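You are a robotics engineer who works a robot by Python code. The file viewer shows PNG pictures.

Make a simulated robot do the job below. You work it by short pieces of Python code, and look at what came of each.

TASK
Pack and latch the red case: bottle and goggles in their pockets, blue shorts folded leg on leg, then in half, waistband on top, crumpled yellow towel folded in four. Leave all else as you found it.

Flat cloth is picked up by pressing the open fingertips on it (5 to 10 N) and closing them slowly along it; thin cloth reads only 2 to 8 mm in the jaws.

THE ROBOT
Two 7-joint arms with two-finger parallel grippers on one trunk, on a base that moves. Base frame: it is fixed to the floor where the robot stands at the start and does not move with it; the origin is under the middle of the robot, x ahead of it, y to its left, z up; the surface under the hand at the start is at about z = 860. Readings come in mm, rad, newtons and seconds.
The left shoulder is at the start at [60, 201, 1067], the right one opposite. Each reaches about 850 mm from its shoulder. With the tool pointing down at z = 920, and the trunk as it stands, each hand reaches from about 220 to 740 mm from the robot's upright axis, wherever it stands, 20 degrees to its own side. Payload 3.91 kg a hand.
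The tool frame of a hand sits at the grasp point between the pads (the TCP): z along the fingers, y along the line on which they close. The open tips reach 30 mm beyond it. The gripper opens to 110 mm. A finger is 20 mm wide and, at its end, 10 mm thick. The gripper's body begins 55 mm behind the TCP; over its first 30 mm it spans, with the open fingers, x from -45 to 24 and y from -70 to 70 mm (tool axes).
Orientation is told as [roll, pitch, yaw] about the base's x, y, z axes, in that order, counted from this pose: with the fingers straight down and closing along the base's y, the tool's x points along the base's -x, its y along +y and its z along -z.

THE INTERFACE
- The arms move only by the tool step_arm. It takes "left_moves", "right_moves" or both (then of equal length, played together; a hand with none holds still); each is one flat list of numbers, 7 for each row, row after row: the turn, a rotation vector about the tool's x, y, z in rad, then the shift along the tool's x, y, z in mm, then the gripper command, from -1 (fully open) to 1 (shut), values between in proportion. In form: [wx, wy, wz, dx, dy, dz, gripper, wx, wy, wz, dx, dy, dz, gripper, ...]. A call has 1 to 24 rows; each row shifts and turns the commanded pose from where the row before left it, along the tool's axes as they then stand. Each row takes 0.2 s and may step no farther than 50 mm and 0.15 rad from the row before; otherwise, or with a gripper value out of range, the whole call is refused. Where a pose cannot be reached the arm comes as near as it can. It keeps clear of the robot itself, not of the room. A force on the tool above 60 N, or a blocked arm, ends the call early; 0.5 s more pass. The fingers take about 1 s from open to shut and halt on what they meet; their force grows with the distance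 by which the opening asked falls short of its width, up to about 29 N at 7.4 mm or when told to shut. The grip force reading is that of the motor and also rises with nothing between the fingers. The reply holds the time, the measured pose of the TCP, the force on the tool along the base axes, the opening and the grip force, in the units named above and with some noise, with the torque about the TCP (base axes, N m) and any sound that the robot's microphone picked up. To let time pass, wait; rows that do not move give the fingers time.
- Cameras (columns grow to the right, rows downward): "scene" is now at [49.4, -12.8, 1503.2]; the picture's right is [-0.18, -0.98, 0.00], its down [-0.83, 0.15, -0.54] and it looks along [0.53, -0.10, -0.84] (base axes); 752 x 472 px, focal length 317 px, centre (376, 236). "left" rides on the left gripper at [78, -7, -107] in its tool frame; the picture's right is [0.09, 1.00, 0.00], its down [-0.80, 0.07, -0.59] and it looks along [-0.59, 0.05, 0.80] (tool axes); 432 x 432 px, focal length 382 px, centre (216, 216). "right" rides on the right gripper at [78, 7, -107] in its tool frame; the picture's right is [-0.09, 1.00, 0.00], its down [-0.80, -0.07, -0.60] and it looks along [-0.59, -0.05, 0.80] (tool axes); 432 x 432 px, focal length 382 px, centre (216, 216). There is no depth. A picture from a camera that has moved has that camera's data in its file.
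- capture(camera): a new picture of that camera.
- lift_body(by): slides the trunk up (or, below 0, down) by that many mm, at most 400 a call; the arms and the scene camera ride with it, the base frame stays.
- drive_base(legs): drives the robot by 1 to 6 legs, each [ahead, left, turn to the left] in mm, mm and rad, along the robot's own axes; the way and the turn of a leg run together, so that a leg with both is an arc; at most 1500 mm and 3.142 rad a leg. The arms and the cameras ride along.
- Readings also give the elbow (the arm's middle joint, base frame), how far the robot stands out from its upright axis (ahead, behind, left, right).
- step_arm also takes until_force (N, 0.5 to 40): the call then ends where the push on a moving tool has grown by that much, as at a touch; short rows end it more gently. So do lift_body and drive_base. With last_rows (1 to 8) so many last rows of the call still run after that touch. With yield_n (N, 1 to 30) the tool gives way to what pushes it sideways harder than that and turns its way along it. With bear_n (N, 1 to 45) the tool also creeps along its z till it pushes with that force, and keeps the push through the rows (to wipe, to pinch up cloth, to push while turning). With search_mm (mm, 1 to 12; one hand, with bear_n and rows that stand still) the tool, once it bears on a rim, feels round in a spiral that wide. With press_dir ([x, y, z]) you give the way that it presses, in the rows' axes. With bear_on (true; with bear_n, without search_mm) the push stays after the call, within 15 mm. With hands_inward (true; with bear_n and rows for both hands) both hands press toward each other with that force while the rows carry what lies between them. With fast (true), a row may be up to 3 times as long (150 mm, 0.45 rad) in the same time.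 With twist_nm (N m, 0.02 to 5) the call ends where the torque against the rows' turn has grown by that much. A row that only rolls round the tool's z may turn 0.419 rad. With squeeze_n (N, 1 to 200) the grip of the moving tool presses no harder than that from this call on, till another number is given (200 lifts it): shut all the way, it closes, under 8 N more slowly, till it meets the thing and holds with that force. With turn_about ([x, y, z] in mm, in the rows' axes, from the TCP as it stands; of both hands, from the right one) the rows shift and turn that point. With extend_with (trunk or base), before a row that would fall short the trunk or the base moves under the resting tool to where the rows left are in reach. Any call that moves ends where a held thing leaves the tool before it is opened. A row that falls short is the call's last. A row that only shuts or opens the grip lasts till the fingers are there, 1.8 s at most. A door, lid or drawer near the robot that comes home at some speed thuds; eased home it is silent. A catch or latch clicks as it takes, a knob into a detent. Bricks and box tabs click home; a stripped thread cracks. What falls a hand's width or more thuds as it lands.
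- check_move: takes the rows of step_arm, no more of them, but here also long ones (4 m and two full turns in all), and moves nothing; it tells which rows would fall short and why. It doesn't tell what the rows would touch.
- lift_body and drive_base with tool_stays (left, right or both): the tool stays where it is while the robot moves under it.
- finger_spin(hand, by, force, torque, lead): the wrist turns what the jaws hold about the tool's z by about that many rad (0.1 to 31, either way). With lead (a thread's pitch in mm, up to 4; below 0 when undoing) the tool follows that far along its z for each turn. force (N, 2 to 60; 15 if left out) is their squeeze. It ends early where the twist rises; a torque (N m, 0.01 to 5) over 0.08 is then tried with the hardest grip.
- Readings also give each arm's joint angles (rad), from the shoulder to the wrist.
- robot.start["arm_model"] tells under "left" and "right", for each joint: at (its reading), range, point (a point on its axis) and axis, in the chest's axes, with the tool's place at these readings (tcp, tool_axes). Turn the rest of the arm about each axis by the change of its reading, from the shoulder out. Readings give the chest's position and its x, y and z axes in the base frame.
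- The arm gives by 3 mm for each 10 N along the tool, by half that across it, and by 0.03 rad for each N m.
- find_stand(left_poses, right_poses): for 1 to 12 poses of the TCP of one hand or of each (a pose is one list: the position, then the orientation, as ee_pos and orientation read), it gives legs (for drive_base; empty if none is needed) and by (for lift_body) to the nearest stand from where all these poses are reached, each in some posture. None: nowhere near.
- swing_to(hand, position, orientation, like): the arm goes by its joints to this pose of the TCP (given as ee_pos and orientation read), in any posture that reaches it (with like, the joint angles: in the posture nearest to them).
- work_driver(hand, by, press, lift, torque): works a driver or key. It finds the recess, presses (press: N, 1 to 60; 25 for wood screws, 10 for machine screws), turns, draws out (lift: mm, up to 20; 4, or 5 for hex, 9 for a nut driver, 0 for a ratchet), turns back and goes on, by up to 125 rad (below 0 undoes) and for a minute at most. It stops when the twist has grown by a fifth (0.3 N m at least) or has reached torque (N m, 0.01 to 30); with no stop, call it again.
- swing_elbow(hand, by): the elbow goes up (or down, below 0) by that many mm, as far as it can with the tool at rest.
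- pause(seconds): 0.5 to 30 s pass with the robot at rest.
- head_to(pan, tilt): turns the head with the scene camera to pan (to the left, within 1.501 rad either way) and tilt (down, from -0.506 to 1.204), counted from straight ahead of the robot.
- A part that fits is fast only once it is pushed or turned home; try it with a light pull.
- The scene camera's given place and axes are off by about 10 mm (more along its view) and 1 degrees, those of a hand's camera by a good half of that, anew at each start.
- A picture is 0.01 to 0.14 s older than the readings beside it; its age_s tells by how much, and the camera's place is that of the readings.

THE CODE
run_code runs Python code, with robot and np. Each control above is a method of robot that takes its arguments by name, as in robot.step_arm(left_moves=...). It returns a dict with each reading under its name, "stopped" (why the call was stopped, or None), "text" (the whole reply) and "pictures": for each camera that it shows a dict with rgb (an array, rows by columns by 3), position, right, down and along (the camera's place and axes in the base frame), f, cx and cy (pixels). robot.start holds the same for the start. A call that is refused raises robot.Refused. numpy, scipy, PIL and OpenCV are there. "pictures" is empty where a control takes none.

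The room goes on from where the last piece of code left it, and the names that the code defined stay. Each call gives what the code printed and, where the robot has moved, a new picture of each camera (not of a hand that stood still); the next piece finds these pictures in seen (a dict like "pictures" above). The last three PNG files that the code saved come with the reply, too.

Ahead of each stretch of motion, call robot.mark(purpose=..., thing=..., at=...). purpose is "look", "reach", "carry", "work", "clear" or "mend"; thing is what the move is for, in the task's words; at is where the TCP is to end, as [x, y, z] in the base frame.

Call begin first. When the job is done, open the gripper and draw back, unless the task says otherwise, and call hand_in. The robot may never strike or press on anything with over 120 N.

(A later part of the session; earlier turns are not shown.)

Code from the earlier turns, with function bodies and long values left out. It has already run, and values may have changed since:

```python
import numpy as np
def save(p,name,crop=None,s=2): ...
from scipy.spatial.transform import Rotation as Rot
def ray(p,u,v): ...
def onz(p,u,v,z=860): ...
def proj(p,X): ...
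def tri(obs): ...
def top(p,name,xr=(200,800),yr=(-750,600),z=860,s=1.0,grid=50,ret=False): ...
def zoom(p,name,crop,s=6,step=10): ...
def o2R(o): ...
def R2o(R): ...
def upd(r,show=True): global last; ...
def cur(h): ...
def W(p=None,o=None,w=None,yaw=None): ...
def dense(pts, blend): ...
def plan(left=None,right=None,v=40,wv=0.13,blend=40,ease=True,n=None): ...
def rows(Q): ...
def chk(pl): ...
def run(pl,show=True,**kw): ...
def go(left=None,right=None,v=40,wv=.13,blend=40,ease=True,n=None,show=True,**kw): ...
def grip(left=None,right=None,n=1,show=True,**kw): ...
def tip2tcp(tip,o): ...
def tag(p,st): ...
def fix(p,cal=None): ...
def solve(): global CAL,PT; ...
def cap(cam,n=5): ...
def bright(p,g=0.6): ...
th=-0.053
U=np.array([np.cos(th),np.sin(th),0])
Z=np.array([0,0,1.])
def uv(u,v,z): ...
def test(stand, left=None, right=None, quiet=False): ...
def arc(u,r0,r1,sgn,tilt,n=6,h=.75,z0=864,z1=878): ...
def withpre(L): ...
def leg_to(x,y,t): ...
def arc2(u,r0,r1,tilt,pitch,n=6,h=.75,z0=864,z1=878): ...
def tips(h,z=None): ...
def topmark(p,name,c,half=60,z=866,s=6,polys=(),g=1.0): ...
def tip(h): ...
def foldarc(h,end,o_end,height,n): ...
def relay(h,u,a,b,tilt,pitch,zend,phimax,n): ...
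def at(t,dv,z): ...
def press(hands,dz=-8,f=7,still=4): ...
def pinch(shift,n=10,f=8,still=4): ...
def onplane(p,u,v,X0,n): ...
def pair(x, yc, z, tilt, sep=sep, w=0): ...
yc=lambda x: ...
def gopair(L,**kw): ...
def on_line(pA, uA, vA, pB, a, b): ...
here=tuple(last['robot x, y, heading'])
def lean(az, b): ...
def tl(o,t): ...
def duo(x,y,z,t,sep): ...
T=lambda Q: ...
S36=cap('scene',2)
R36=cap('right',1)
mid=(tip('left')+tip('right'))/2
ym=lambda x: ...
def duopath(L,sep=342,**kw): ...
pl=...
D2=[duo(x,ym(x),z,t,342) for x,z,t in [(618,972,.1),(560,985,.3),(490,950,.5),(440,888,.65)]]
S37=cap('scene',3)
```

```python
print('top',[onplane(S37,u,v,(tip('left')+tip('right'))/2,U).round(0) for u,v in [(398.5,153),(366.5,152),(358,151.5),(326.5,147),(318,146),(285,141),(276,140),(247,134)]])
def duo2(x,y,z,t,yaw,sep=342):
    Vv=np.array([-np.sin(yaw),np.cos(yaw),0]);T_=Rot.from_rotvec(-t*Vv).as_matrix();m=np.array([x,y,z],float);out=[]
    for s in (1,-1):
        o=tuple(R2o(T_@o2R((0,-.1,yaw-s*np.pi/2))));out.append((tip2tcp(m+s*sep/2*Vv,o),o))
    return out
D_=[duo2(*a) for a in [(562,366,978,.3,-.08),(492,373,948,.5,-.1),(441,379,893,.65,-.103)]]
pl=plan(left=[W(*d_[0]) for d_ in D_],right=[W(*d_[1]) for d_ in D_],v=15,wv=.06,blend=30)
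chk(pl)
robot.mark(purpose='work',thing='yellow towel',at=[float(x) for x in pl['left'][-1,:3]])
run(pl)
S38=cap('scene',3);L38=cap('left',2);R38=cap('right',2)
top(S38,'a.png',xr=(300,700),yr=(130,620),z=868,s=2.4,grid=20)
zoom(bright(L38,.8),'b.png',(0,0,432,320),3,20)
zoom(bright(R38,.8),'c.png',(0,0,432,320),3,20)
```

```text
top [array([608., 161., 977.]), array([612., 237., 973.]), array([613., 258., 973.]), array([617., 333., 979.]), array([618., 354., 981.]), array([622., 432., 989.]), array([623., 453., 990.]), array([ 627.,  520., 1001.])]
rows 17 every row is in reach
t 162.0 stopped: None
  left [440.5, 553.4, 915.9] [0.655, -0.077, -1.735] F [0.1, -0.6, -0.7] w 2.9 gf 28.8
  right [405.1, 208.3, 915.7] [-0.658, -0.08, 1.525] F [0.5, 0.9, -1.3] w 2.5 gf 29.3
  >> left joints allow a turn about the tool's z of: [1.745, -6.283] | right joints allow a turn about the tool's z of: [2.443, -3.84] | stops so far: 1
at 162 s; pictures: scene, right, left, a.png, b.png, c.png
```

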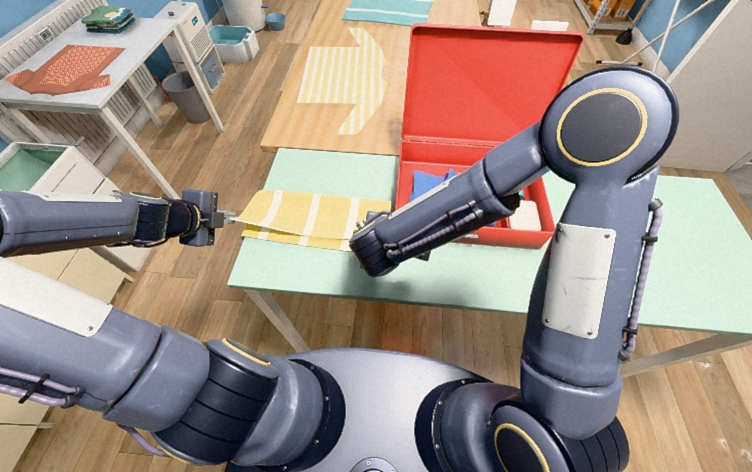

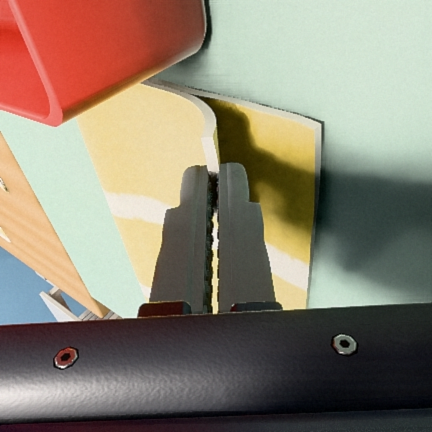

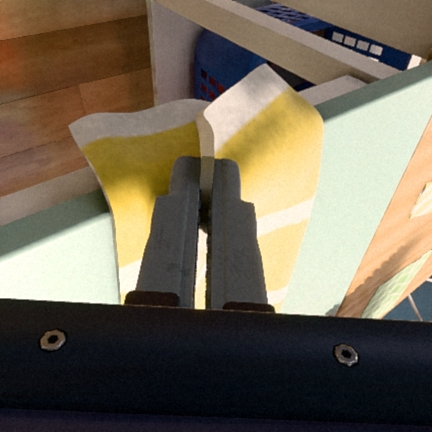

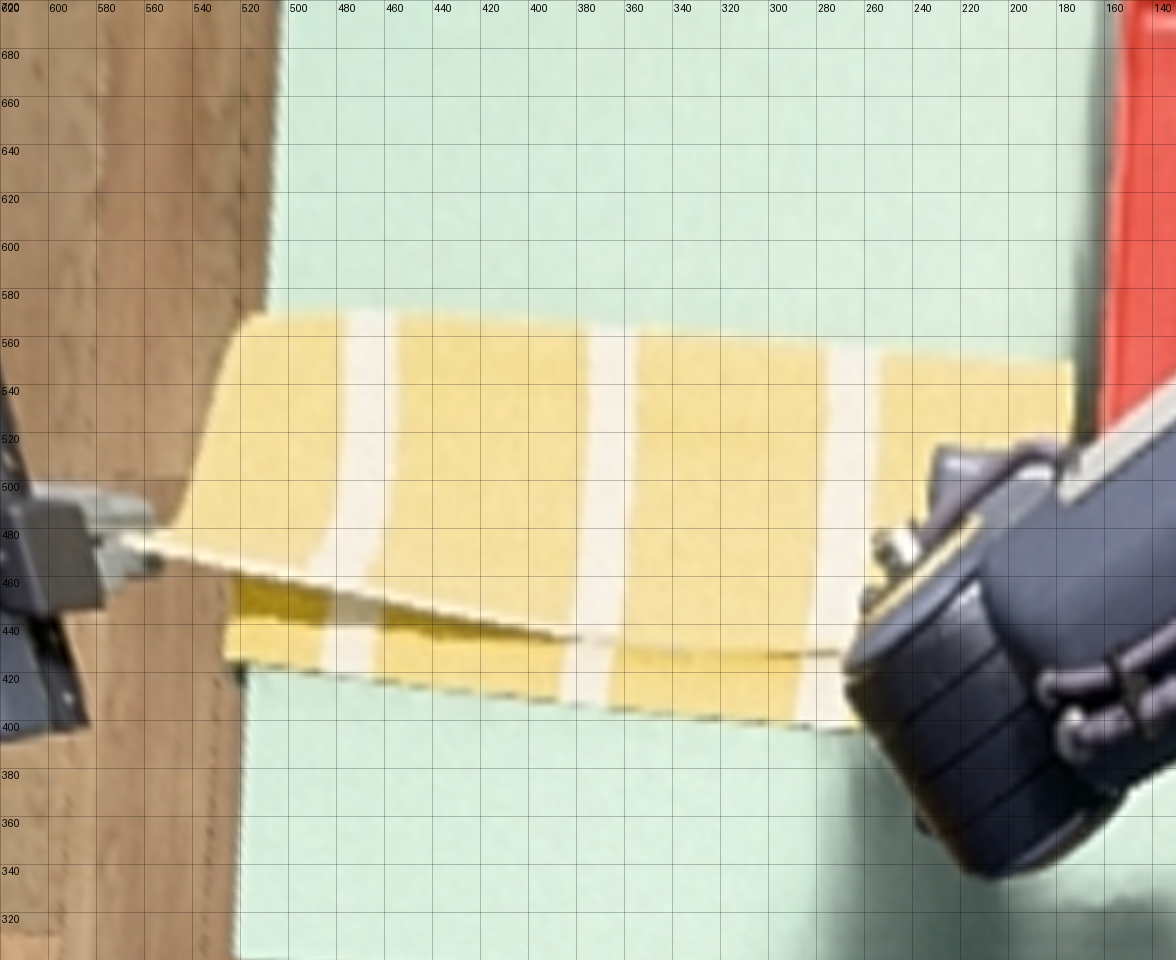

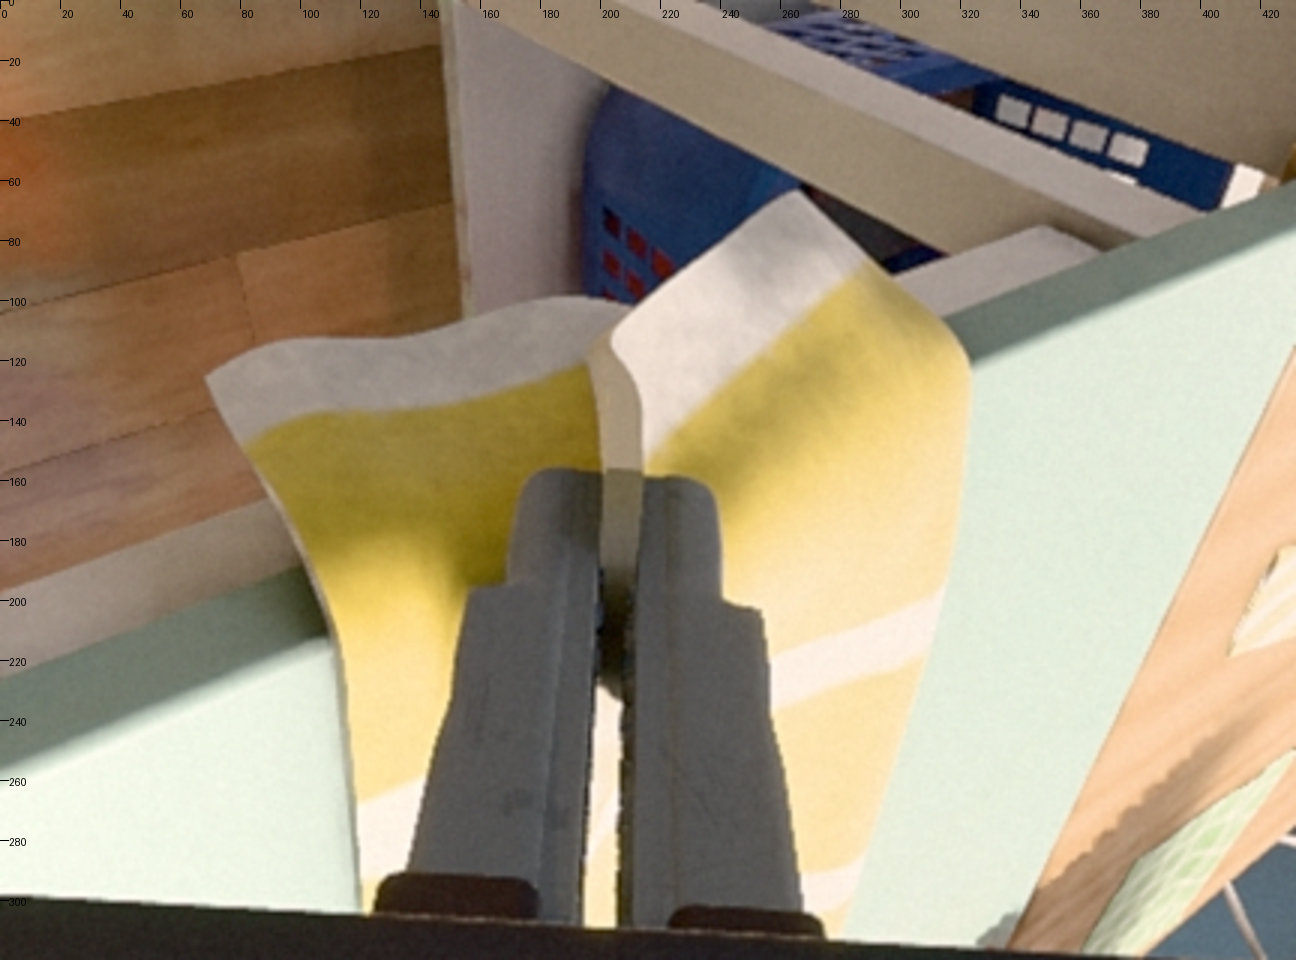

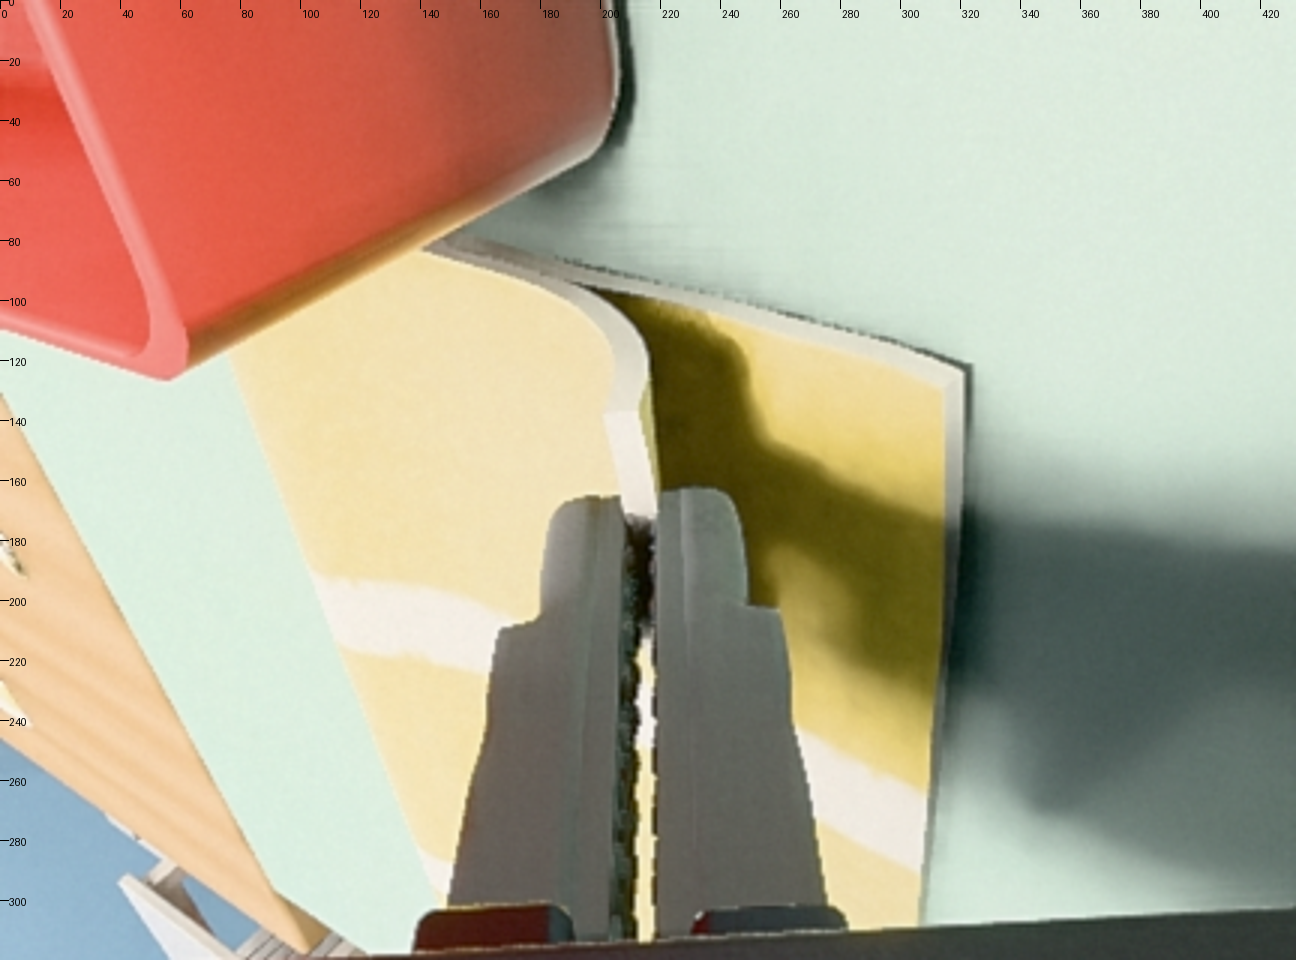

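```python
n_=np.array([.995,-.103,0])
a=cur('left');b=cur('right')
pl=plan(left=[W(a[:3]-24*n_-8*Z)],right=[W(b[:3]-24*n_-8*Z)],v=8)
chk(pl)
robot.mark(purpose='work',thing='yellow towel',at=[float(x) for x in pl['left'][-1,:3]])
run(pl)
S39=cap('scene',3);L39=cap('left',2);R39=cap('right',2)
top(S39,'a.png',xr=(300,700),yr=(130,620),z=868,s=2.4,grid=20)
zoom(bright(L39,.8),'b.png',(0,0,432,320),3,20)
zoom(bright(R39,.8),'c.png',(0,0,432,320),3,20)
```

```text
rows 5 every row is in reach
t 163.6 stopped: None
  left [416.5, 556.3, 907.8] [0.655, -0.079, -1.735] F [0.5, 0.0, -0.5] w 2.9 gf 29.1
  right [380.9, 211.3, 907.5] [-0.656, -0.082, 1.525] F [-0.1, 1.0, -1.4] w 2.5 gf 28.8
  >> left joints allow a turn about the tool's z of: [1.745, -6.283] | right joints allow a turn about the tool's z of: [2.793, -3.84] | stops so far: 1
at 164 s; pictures: scene, right, left, a.png, b.png, c.png
```

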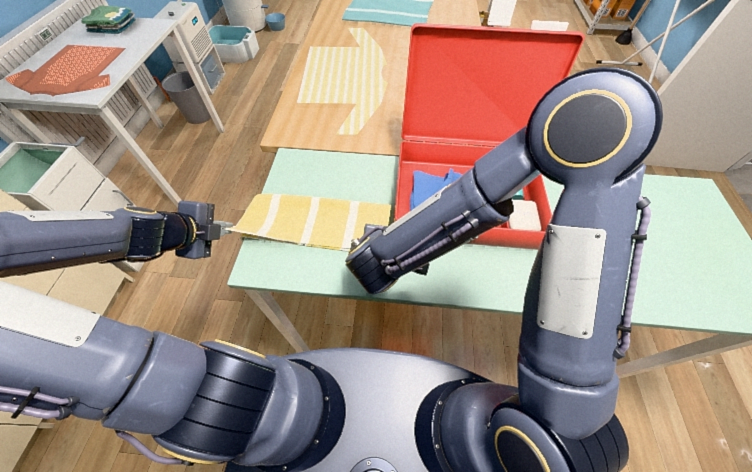

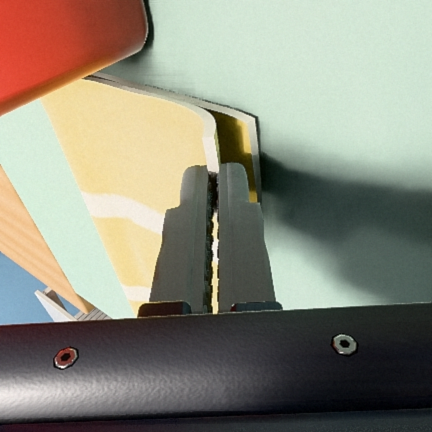

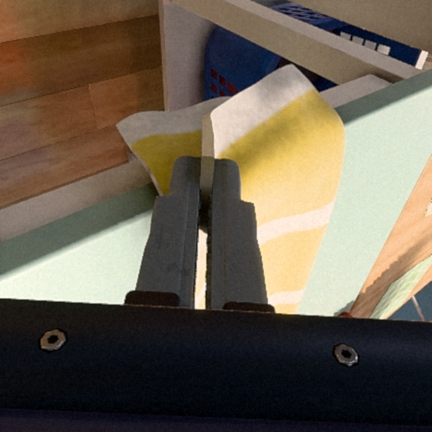

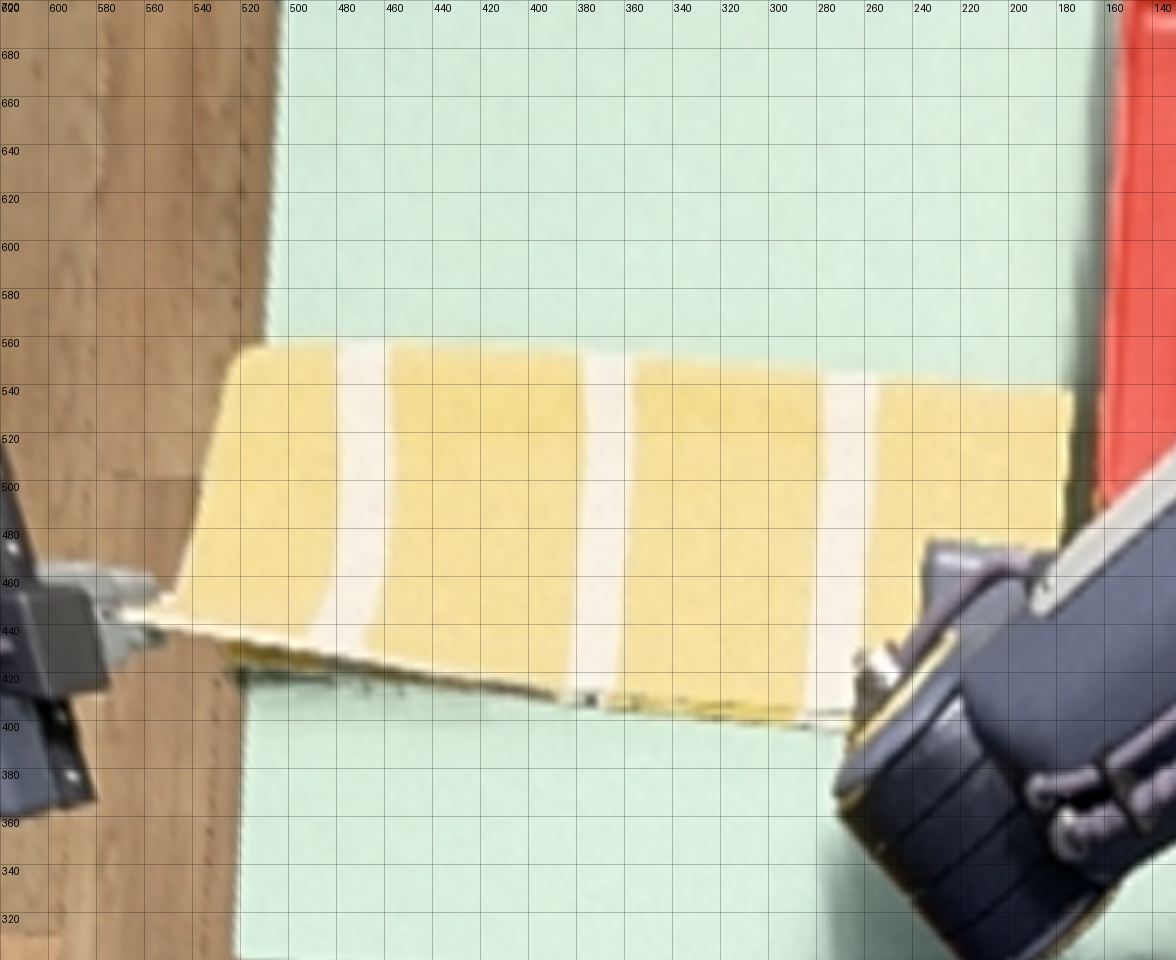

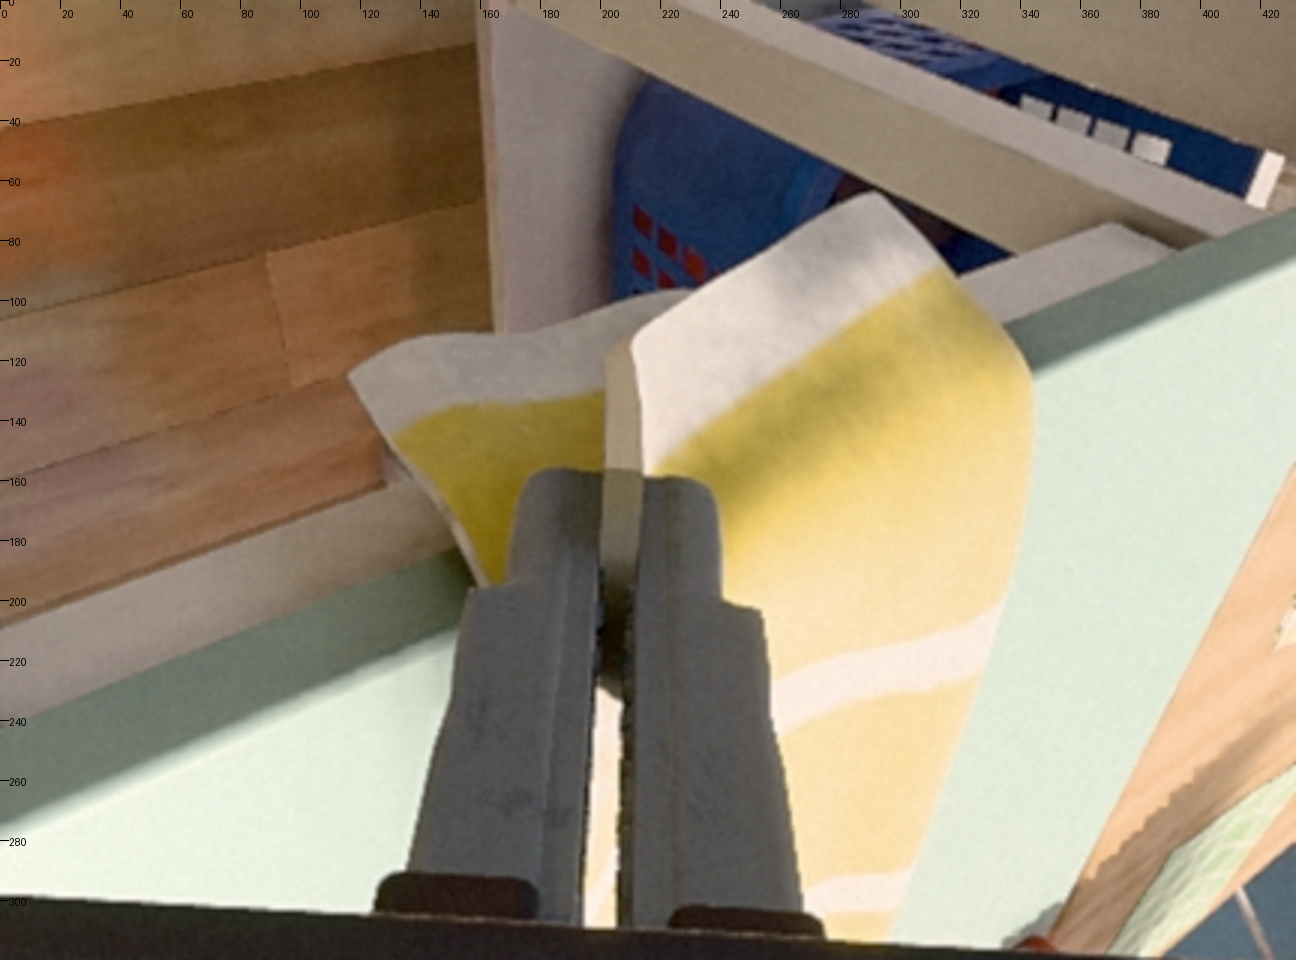

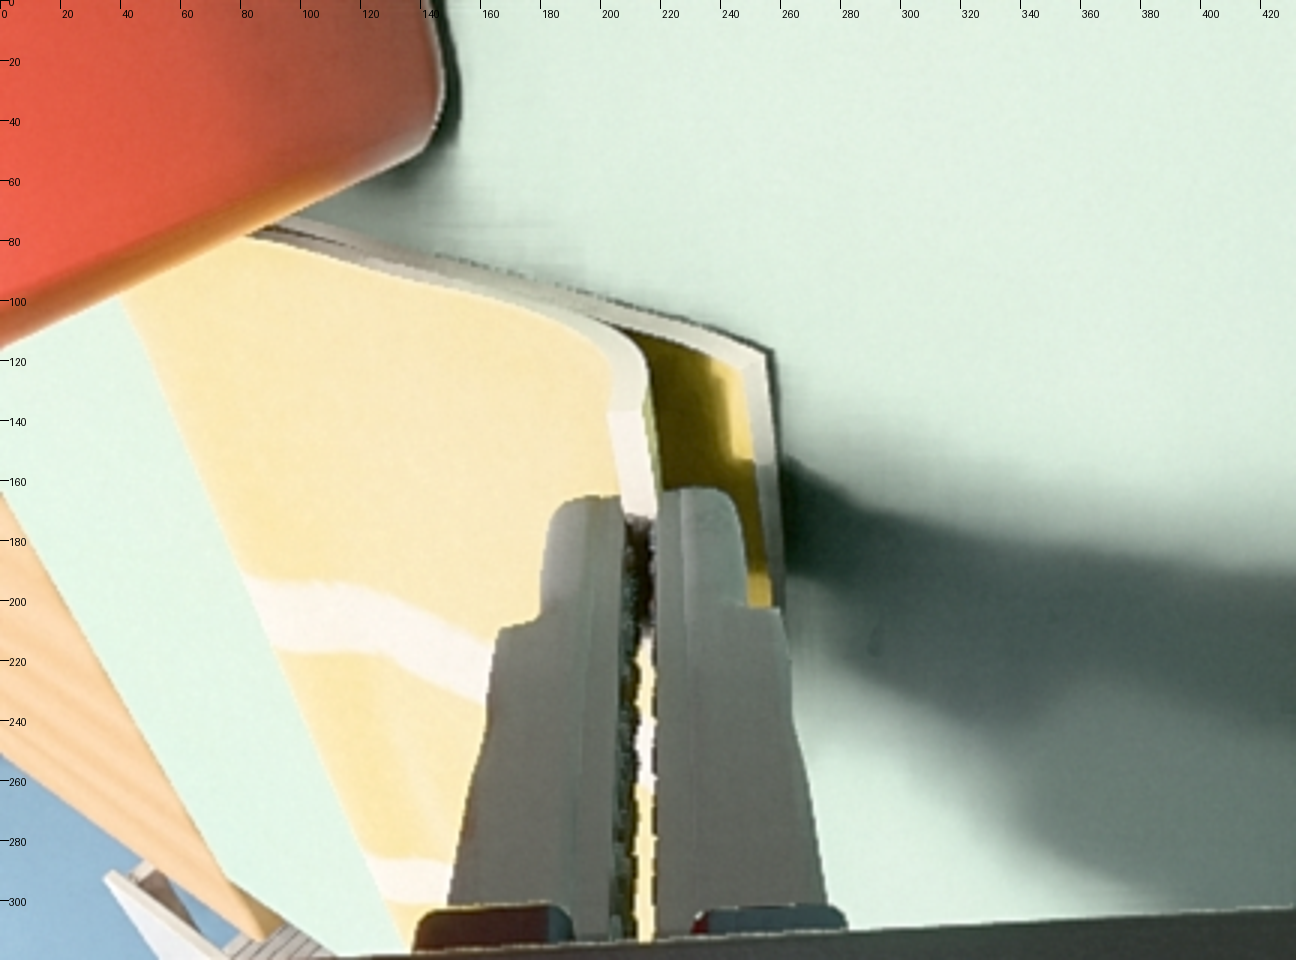

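```python
a=cur('left');b=cur('right')
za=o2R(a[3:6])[:,2];zb=o2R(b[3:6])[:,2]
robot.mark(purpose='clear',thing='yellow towel',at=[float(x) for x in b[:3]-45*zb])
go(left=[W(a[:3]-3*za,w=22)],right=[W(b[:3]-3*za+2*Z,w=22)],n=4,ease=False,show=False)
oM=(0,0,-.103)
pl=plan(left=[W(a[:3]-42*za),W(a[:3]-50*za+[0,10,60]),W((420,620,1060),(0.1,-.1,-1.2),w=60)],
        right=[W(b[:3]-42*zb),W(b[:3]-50*zb+[15,30,60],(-.4,-.05,1.3)),W(tip2tcp((478,378,965),oM),oM,w=66)],v=30,blend=30)
chk(pl)
robot.mark(purpose='reach',thing='yellow towel',at=[float(x) for x in pl['right'][-1,:3]])
run(pl)
S40=cap('scene',3);L40=cap('left',2);R40=cap('right',2)
top(S40,'a.png',xr=(300,700),yr=(130,620),z=868,s=2.4,grid=20)
top(R40,'b.png',xr=(360,600),yr=(160,600),z=869,s=3,grid=20)
zoom(bright(L40,.9),'c.png',(0,0,432,320),3,20)
```

```text
rows 17 every row is in reach
t 169.2 stopped: None
  left [418.9, 619.5, 1060.3] [0.106, -0.1, -1.201] F [0.1, -0.1, -0.3] w 59.9 gf 0.0
  right [477.8, 378.6, 995.4] [-0.002, -0.002, -0.105] F [-0.1, 0.3, -0.4] w 64.4 gf 0.0
  >> left joints allow a turn about the tool's z of: [2.094, -4.538] | right joints allow a turn about the tool's z of: [2.094, -4.189] | stops so far: 1
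at 169 s; pictures: scene, right, left, a.png, b.png, c.png
```

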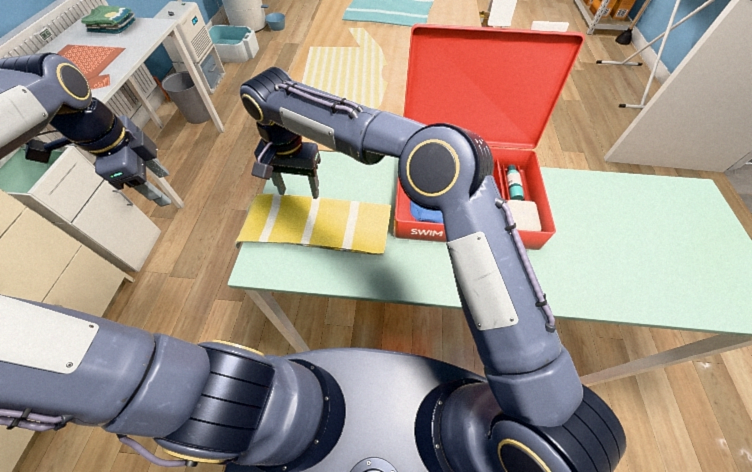

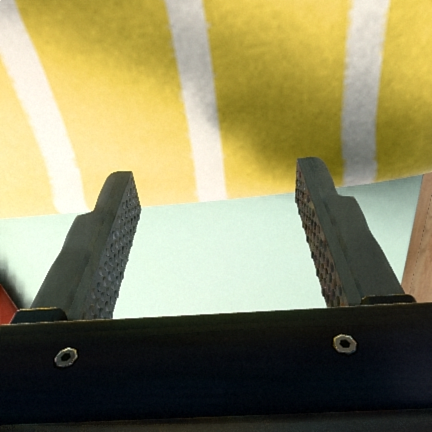

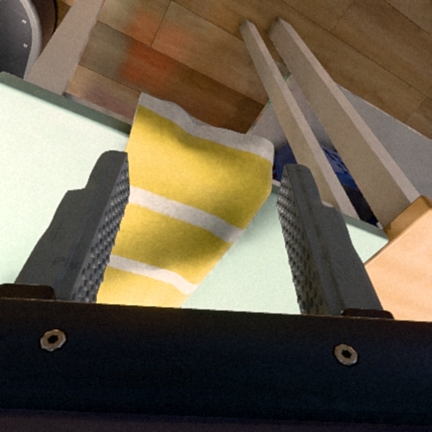

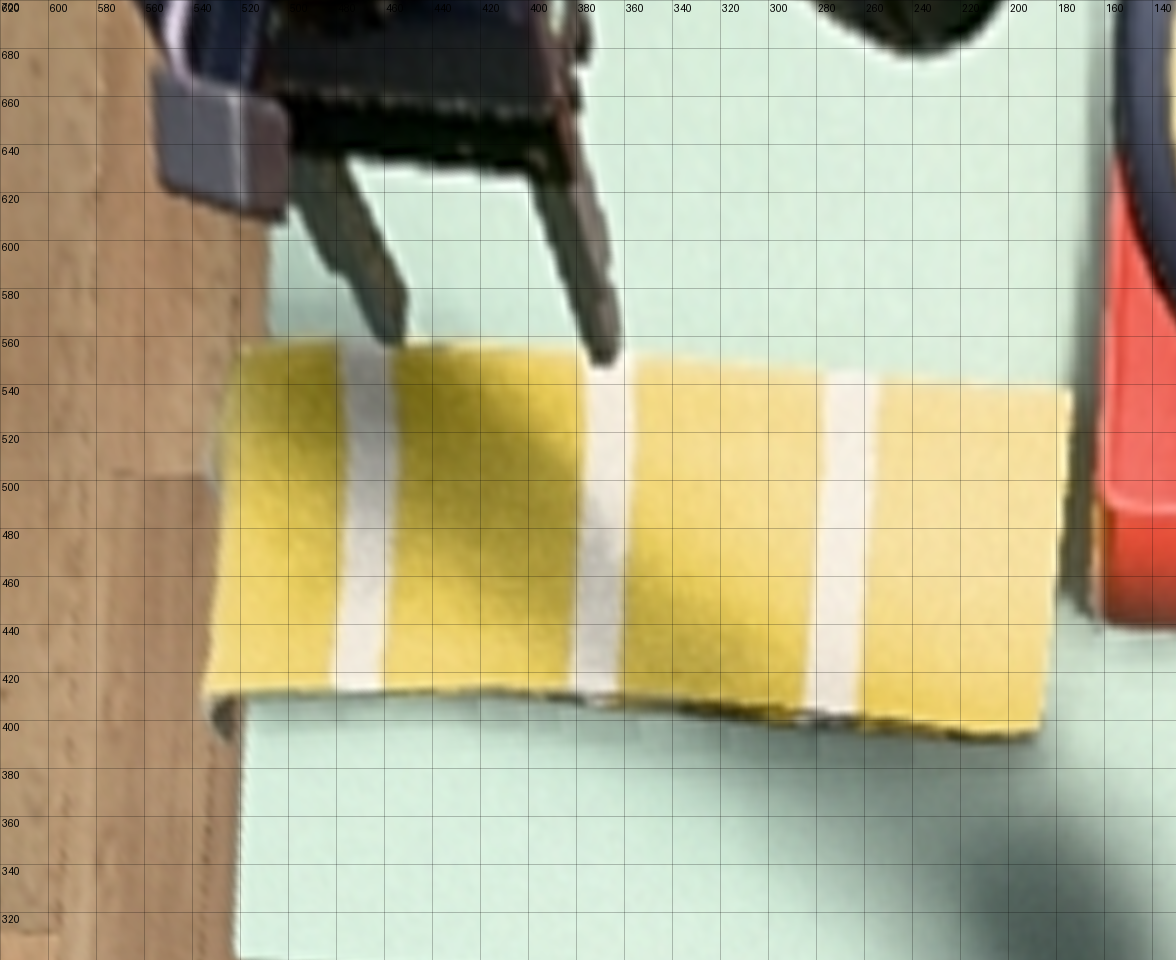

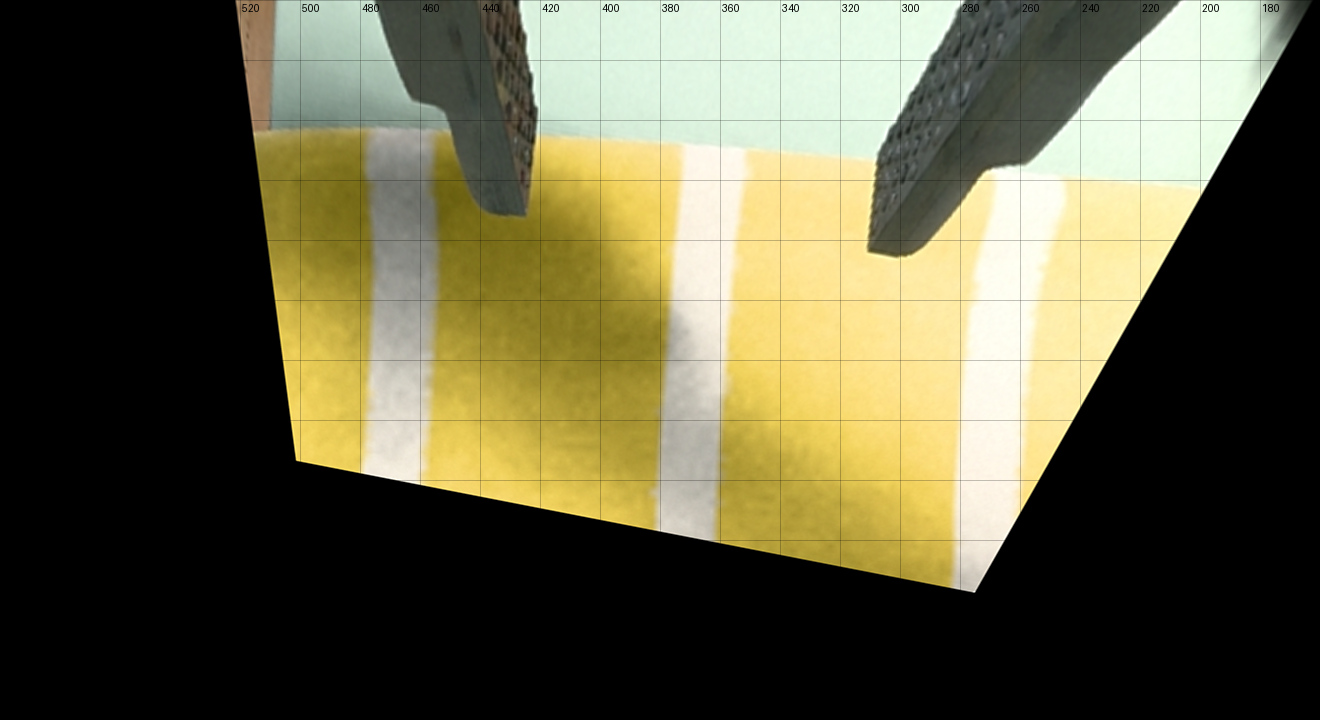

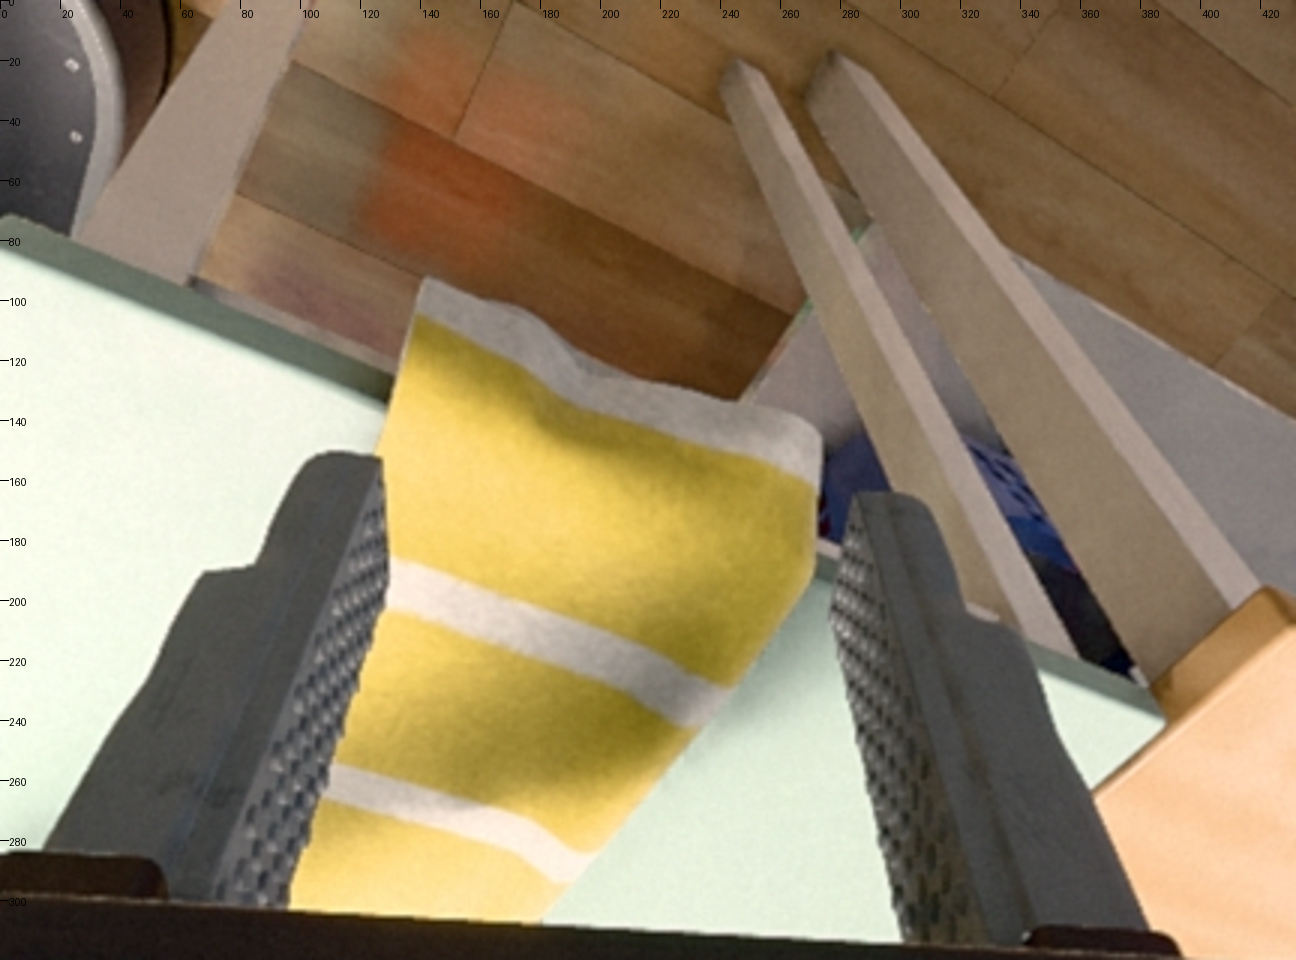

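```python
zoom(S40,'a.png',(225,185,285,260),12,10)
# length of the drooping part: near edge, from stripe 3 to the corner
p0=onz(L40,130,185,869);print(p0)
uvs=proj(S40,[395,527,868]);print(uvs,tri([(S40,*uvs),(L40,141.5,92.5)]))
for u,v in [(126,150),(131,130),(138,105),(141.5,92.5)]:
    print(onplane(L40,u,v,(412,482,0),np.array([1,0.02,0])).round(0))
```

```text
[425.793 476.226 869.   ]
[237.4   247.137] (array([412.755, 547.196, 831.008]), [array([-0.7,  1.2]), array([2.5, 3. ])])
[411. 508. 863.]
[411. 519. 847.]
[411. 536. 831.]
[411. 545. 823.]
at 169 s; pictures: a.png
```

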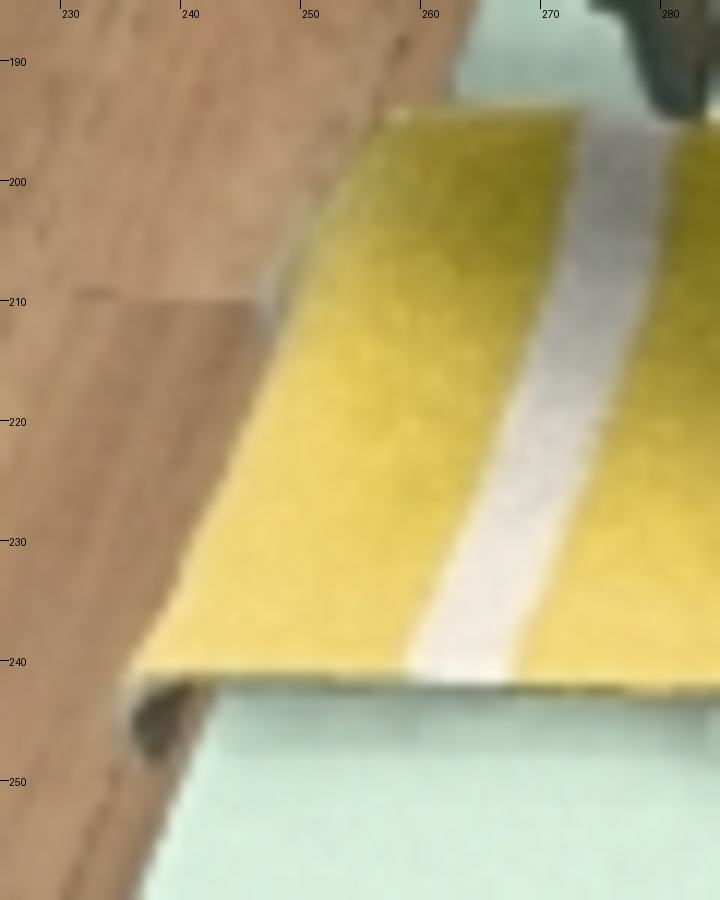

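```python
oM=(0,0,-.085)
g=tip2tcp((479,377,882),oM)
robot.mark(purpose='reach',thing='yellow towel',at=[float(x) for x in g-15*Z])
go(right=[W(g,oM,w=64)],v=28,show=False)
press(['right'],dz=-10,f=7)
robot.mark(purpose='work',thing='yellow towel',at=[float(x) for x in cur('right')[:3]])
pinch({'right':np.array([1.5,0,0])},n=9,still=3)
R41=cap('right',2);L41=cap('left',2)
zoom(bright(R41,.8),'a.png',(0,0,432,320),3,20)
```

```text
t 172.1 stopped: None
  left [418.8, 619.4, 1060.0] [0.106, -0.099, -1.203] F [-0.3, 0.0, -0.5] w 59.9 gf 0.0
  right [479.4, 376.6, 896.8] [0.004, 0.002, -0.085] F [-0.8, -0.6, 6.5] w 64.4 gf 0.1
  >> right joints allow a turn about the tool's z of: [2.269, -4.189] | stops so far: 1
t 175.2 stopped: None
  left [418.7, 619.5, 1060.3] [0.106, -0.099, -1.203] F [0.0, 0.0, -0.3] w 59.9 gf 0.1
  right [480.7, 377.0, 896.9] [0.007, 0.0, -0.086] F [-0.8, 0.9, 7.9] w 8.8 gf 26.4
  >> right joints allow a turn about the tool's z of: [2.094, -4.189] | stops so far: 1
at 175 s; pictures: scene, right, a.png
```

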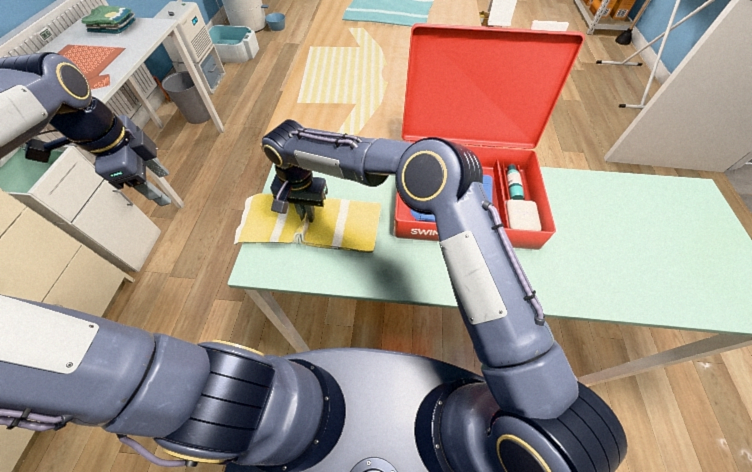

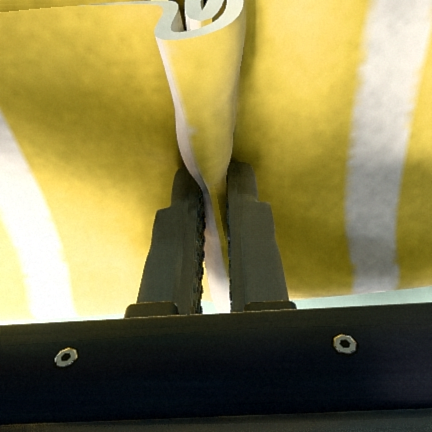

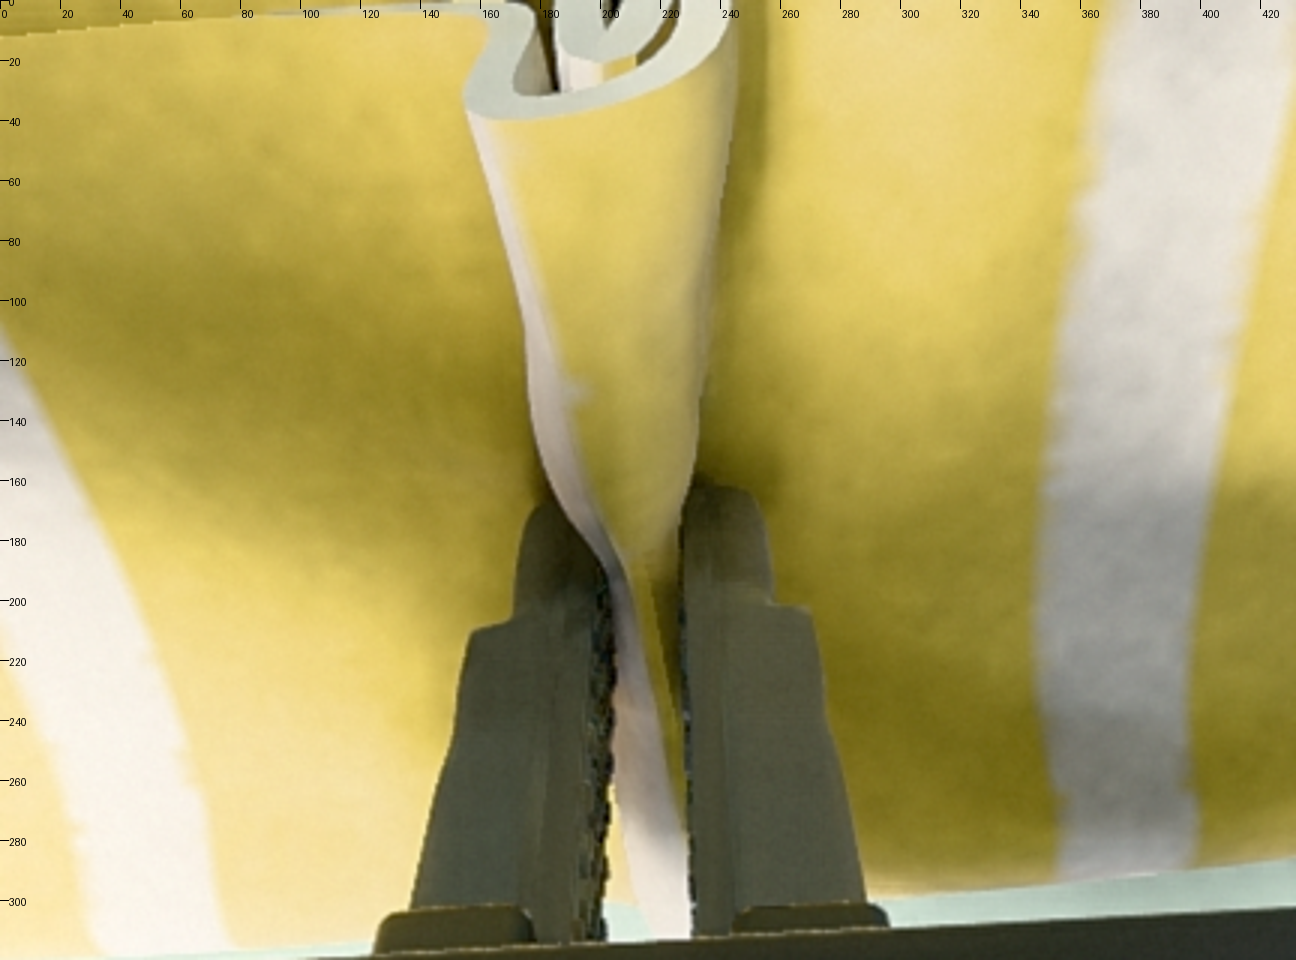

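```python
def rp(x,y,z,r,p=0.,yaw=th,w=None):
    o=(r,p,yaw);return W(tip2tcp((x,y,z),o),o,w=w)
pl=plan(right=[rp(481,376,985,.03,0,-.085),rp(482,350,1075,.12,0,-.08),rp(505,255,1150,.2,-.03)],v=22,wv=.06,blend=50)
chk(pl)
robot.mark(purpose='carry',thing='yellow towel',at=[float(x) for x in pl['right'][-1,:3]])
run(pl)
S42=cap('scene',2);R42=cap('right',1);L42=cap('left',1)
zoom(bright(S42,.8),'a.png',(280,70,500,270),5.5,20)
zoom(bright(R42,.8),'b.png',(0,0,432,320),3,20)
zoom(bright(L42,.8),'c.png',(0,0,432,320),3,20)
```

```text
rows 17 every row is in reach
t 179.1 stopped: None
  left [419.1, 619.6, 1060.1] [0.106, -0.099, -1.203] F [-0.1, 0.1, -0.7] w 59.9 gf 0.1
  right [504.3, 250.7, 1176.7] [0.192, -0.03, -0.051] F [0.1, 0.2, -0.9] w 8.6 gf 25.8
  >> right joints allow a turn about the tool's z of: [2.269, -4.014] | stops so far: 1
at 180 s; pictures: scene, right, a.png, b.png, c.png
```

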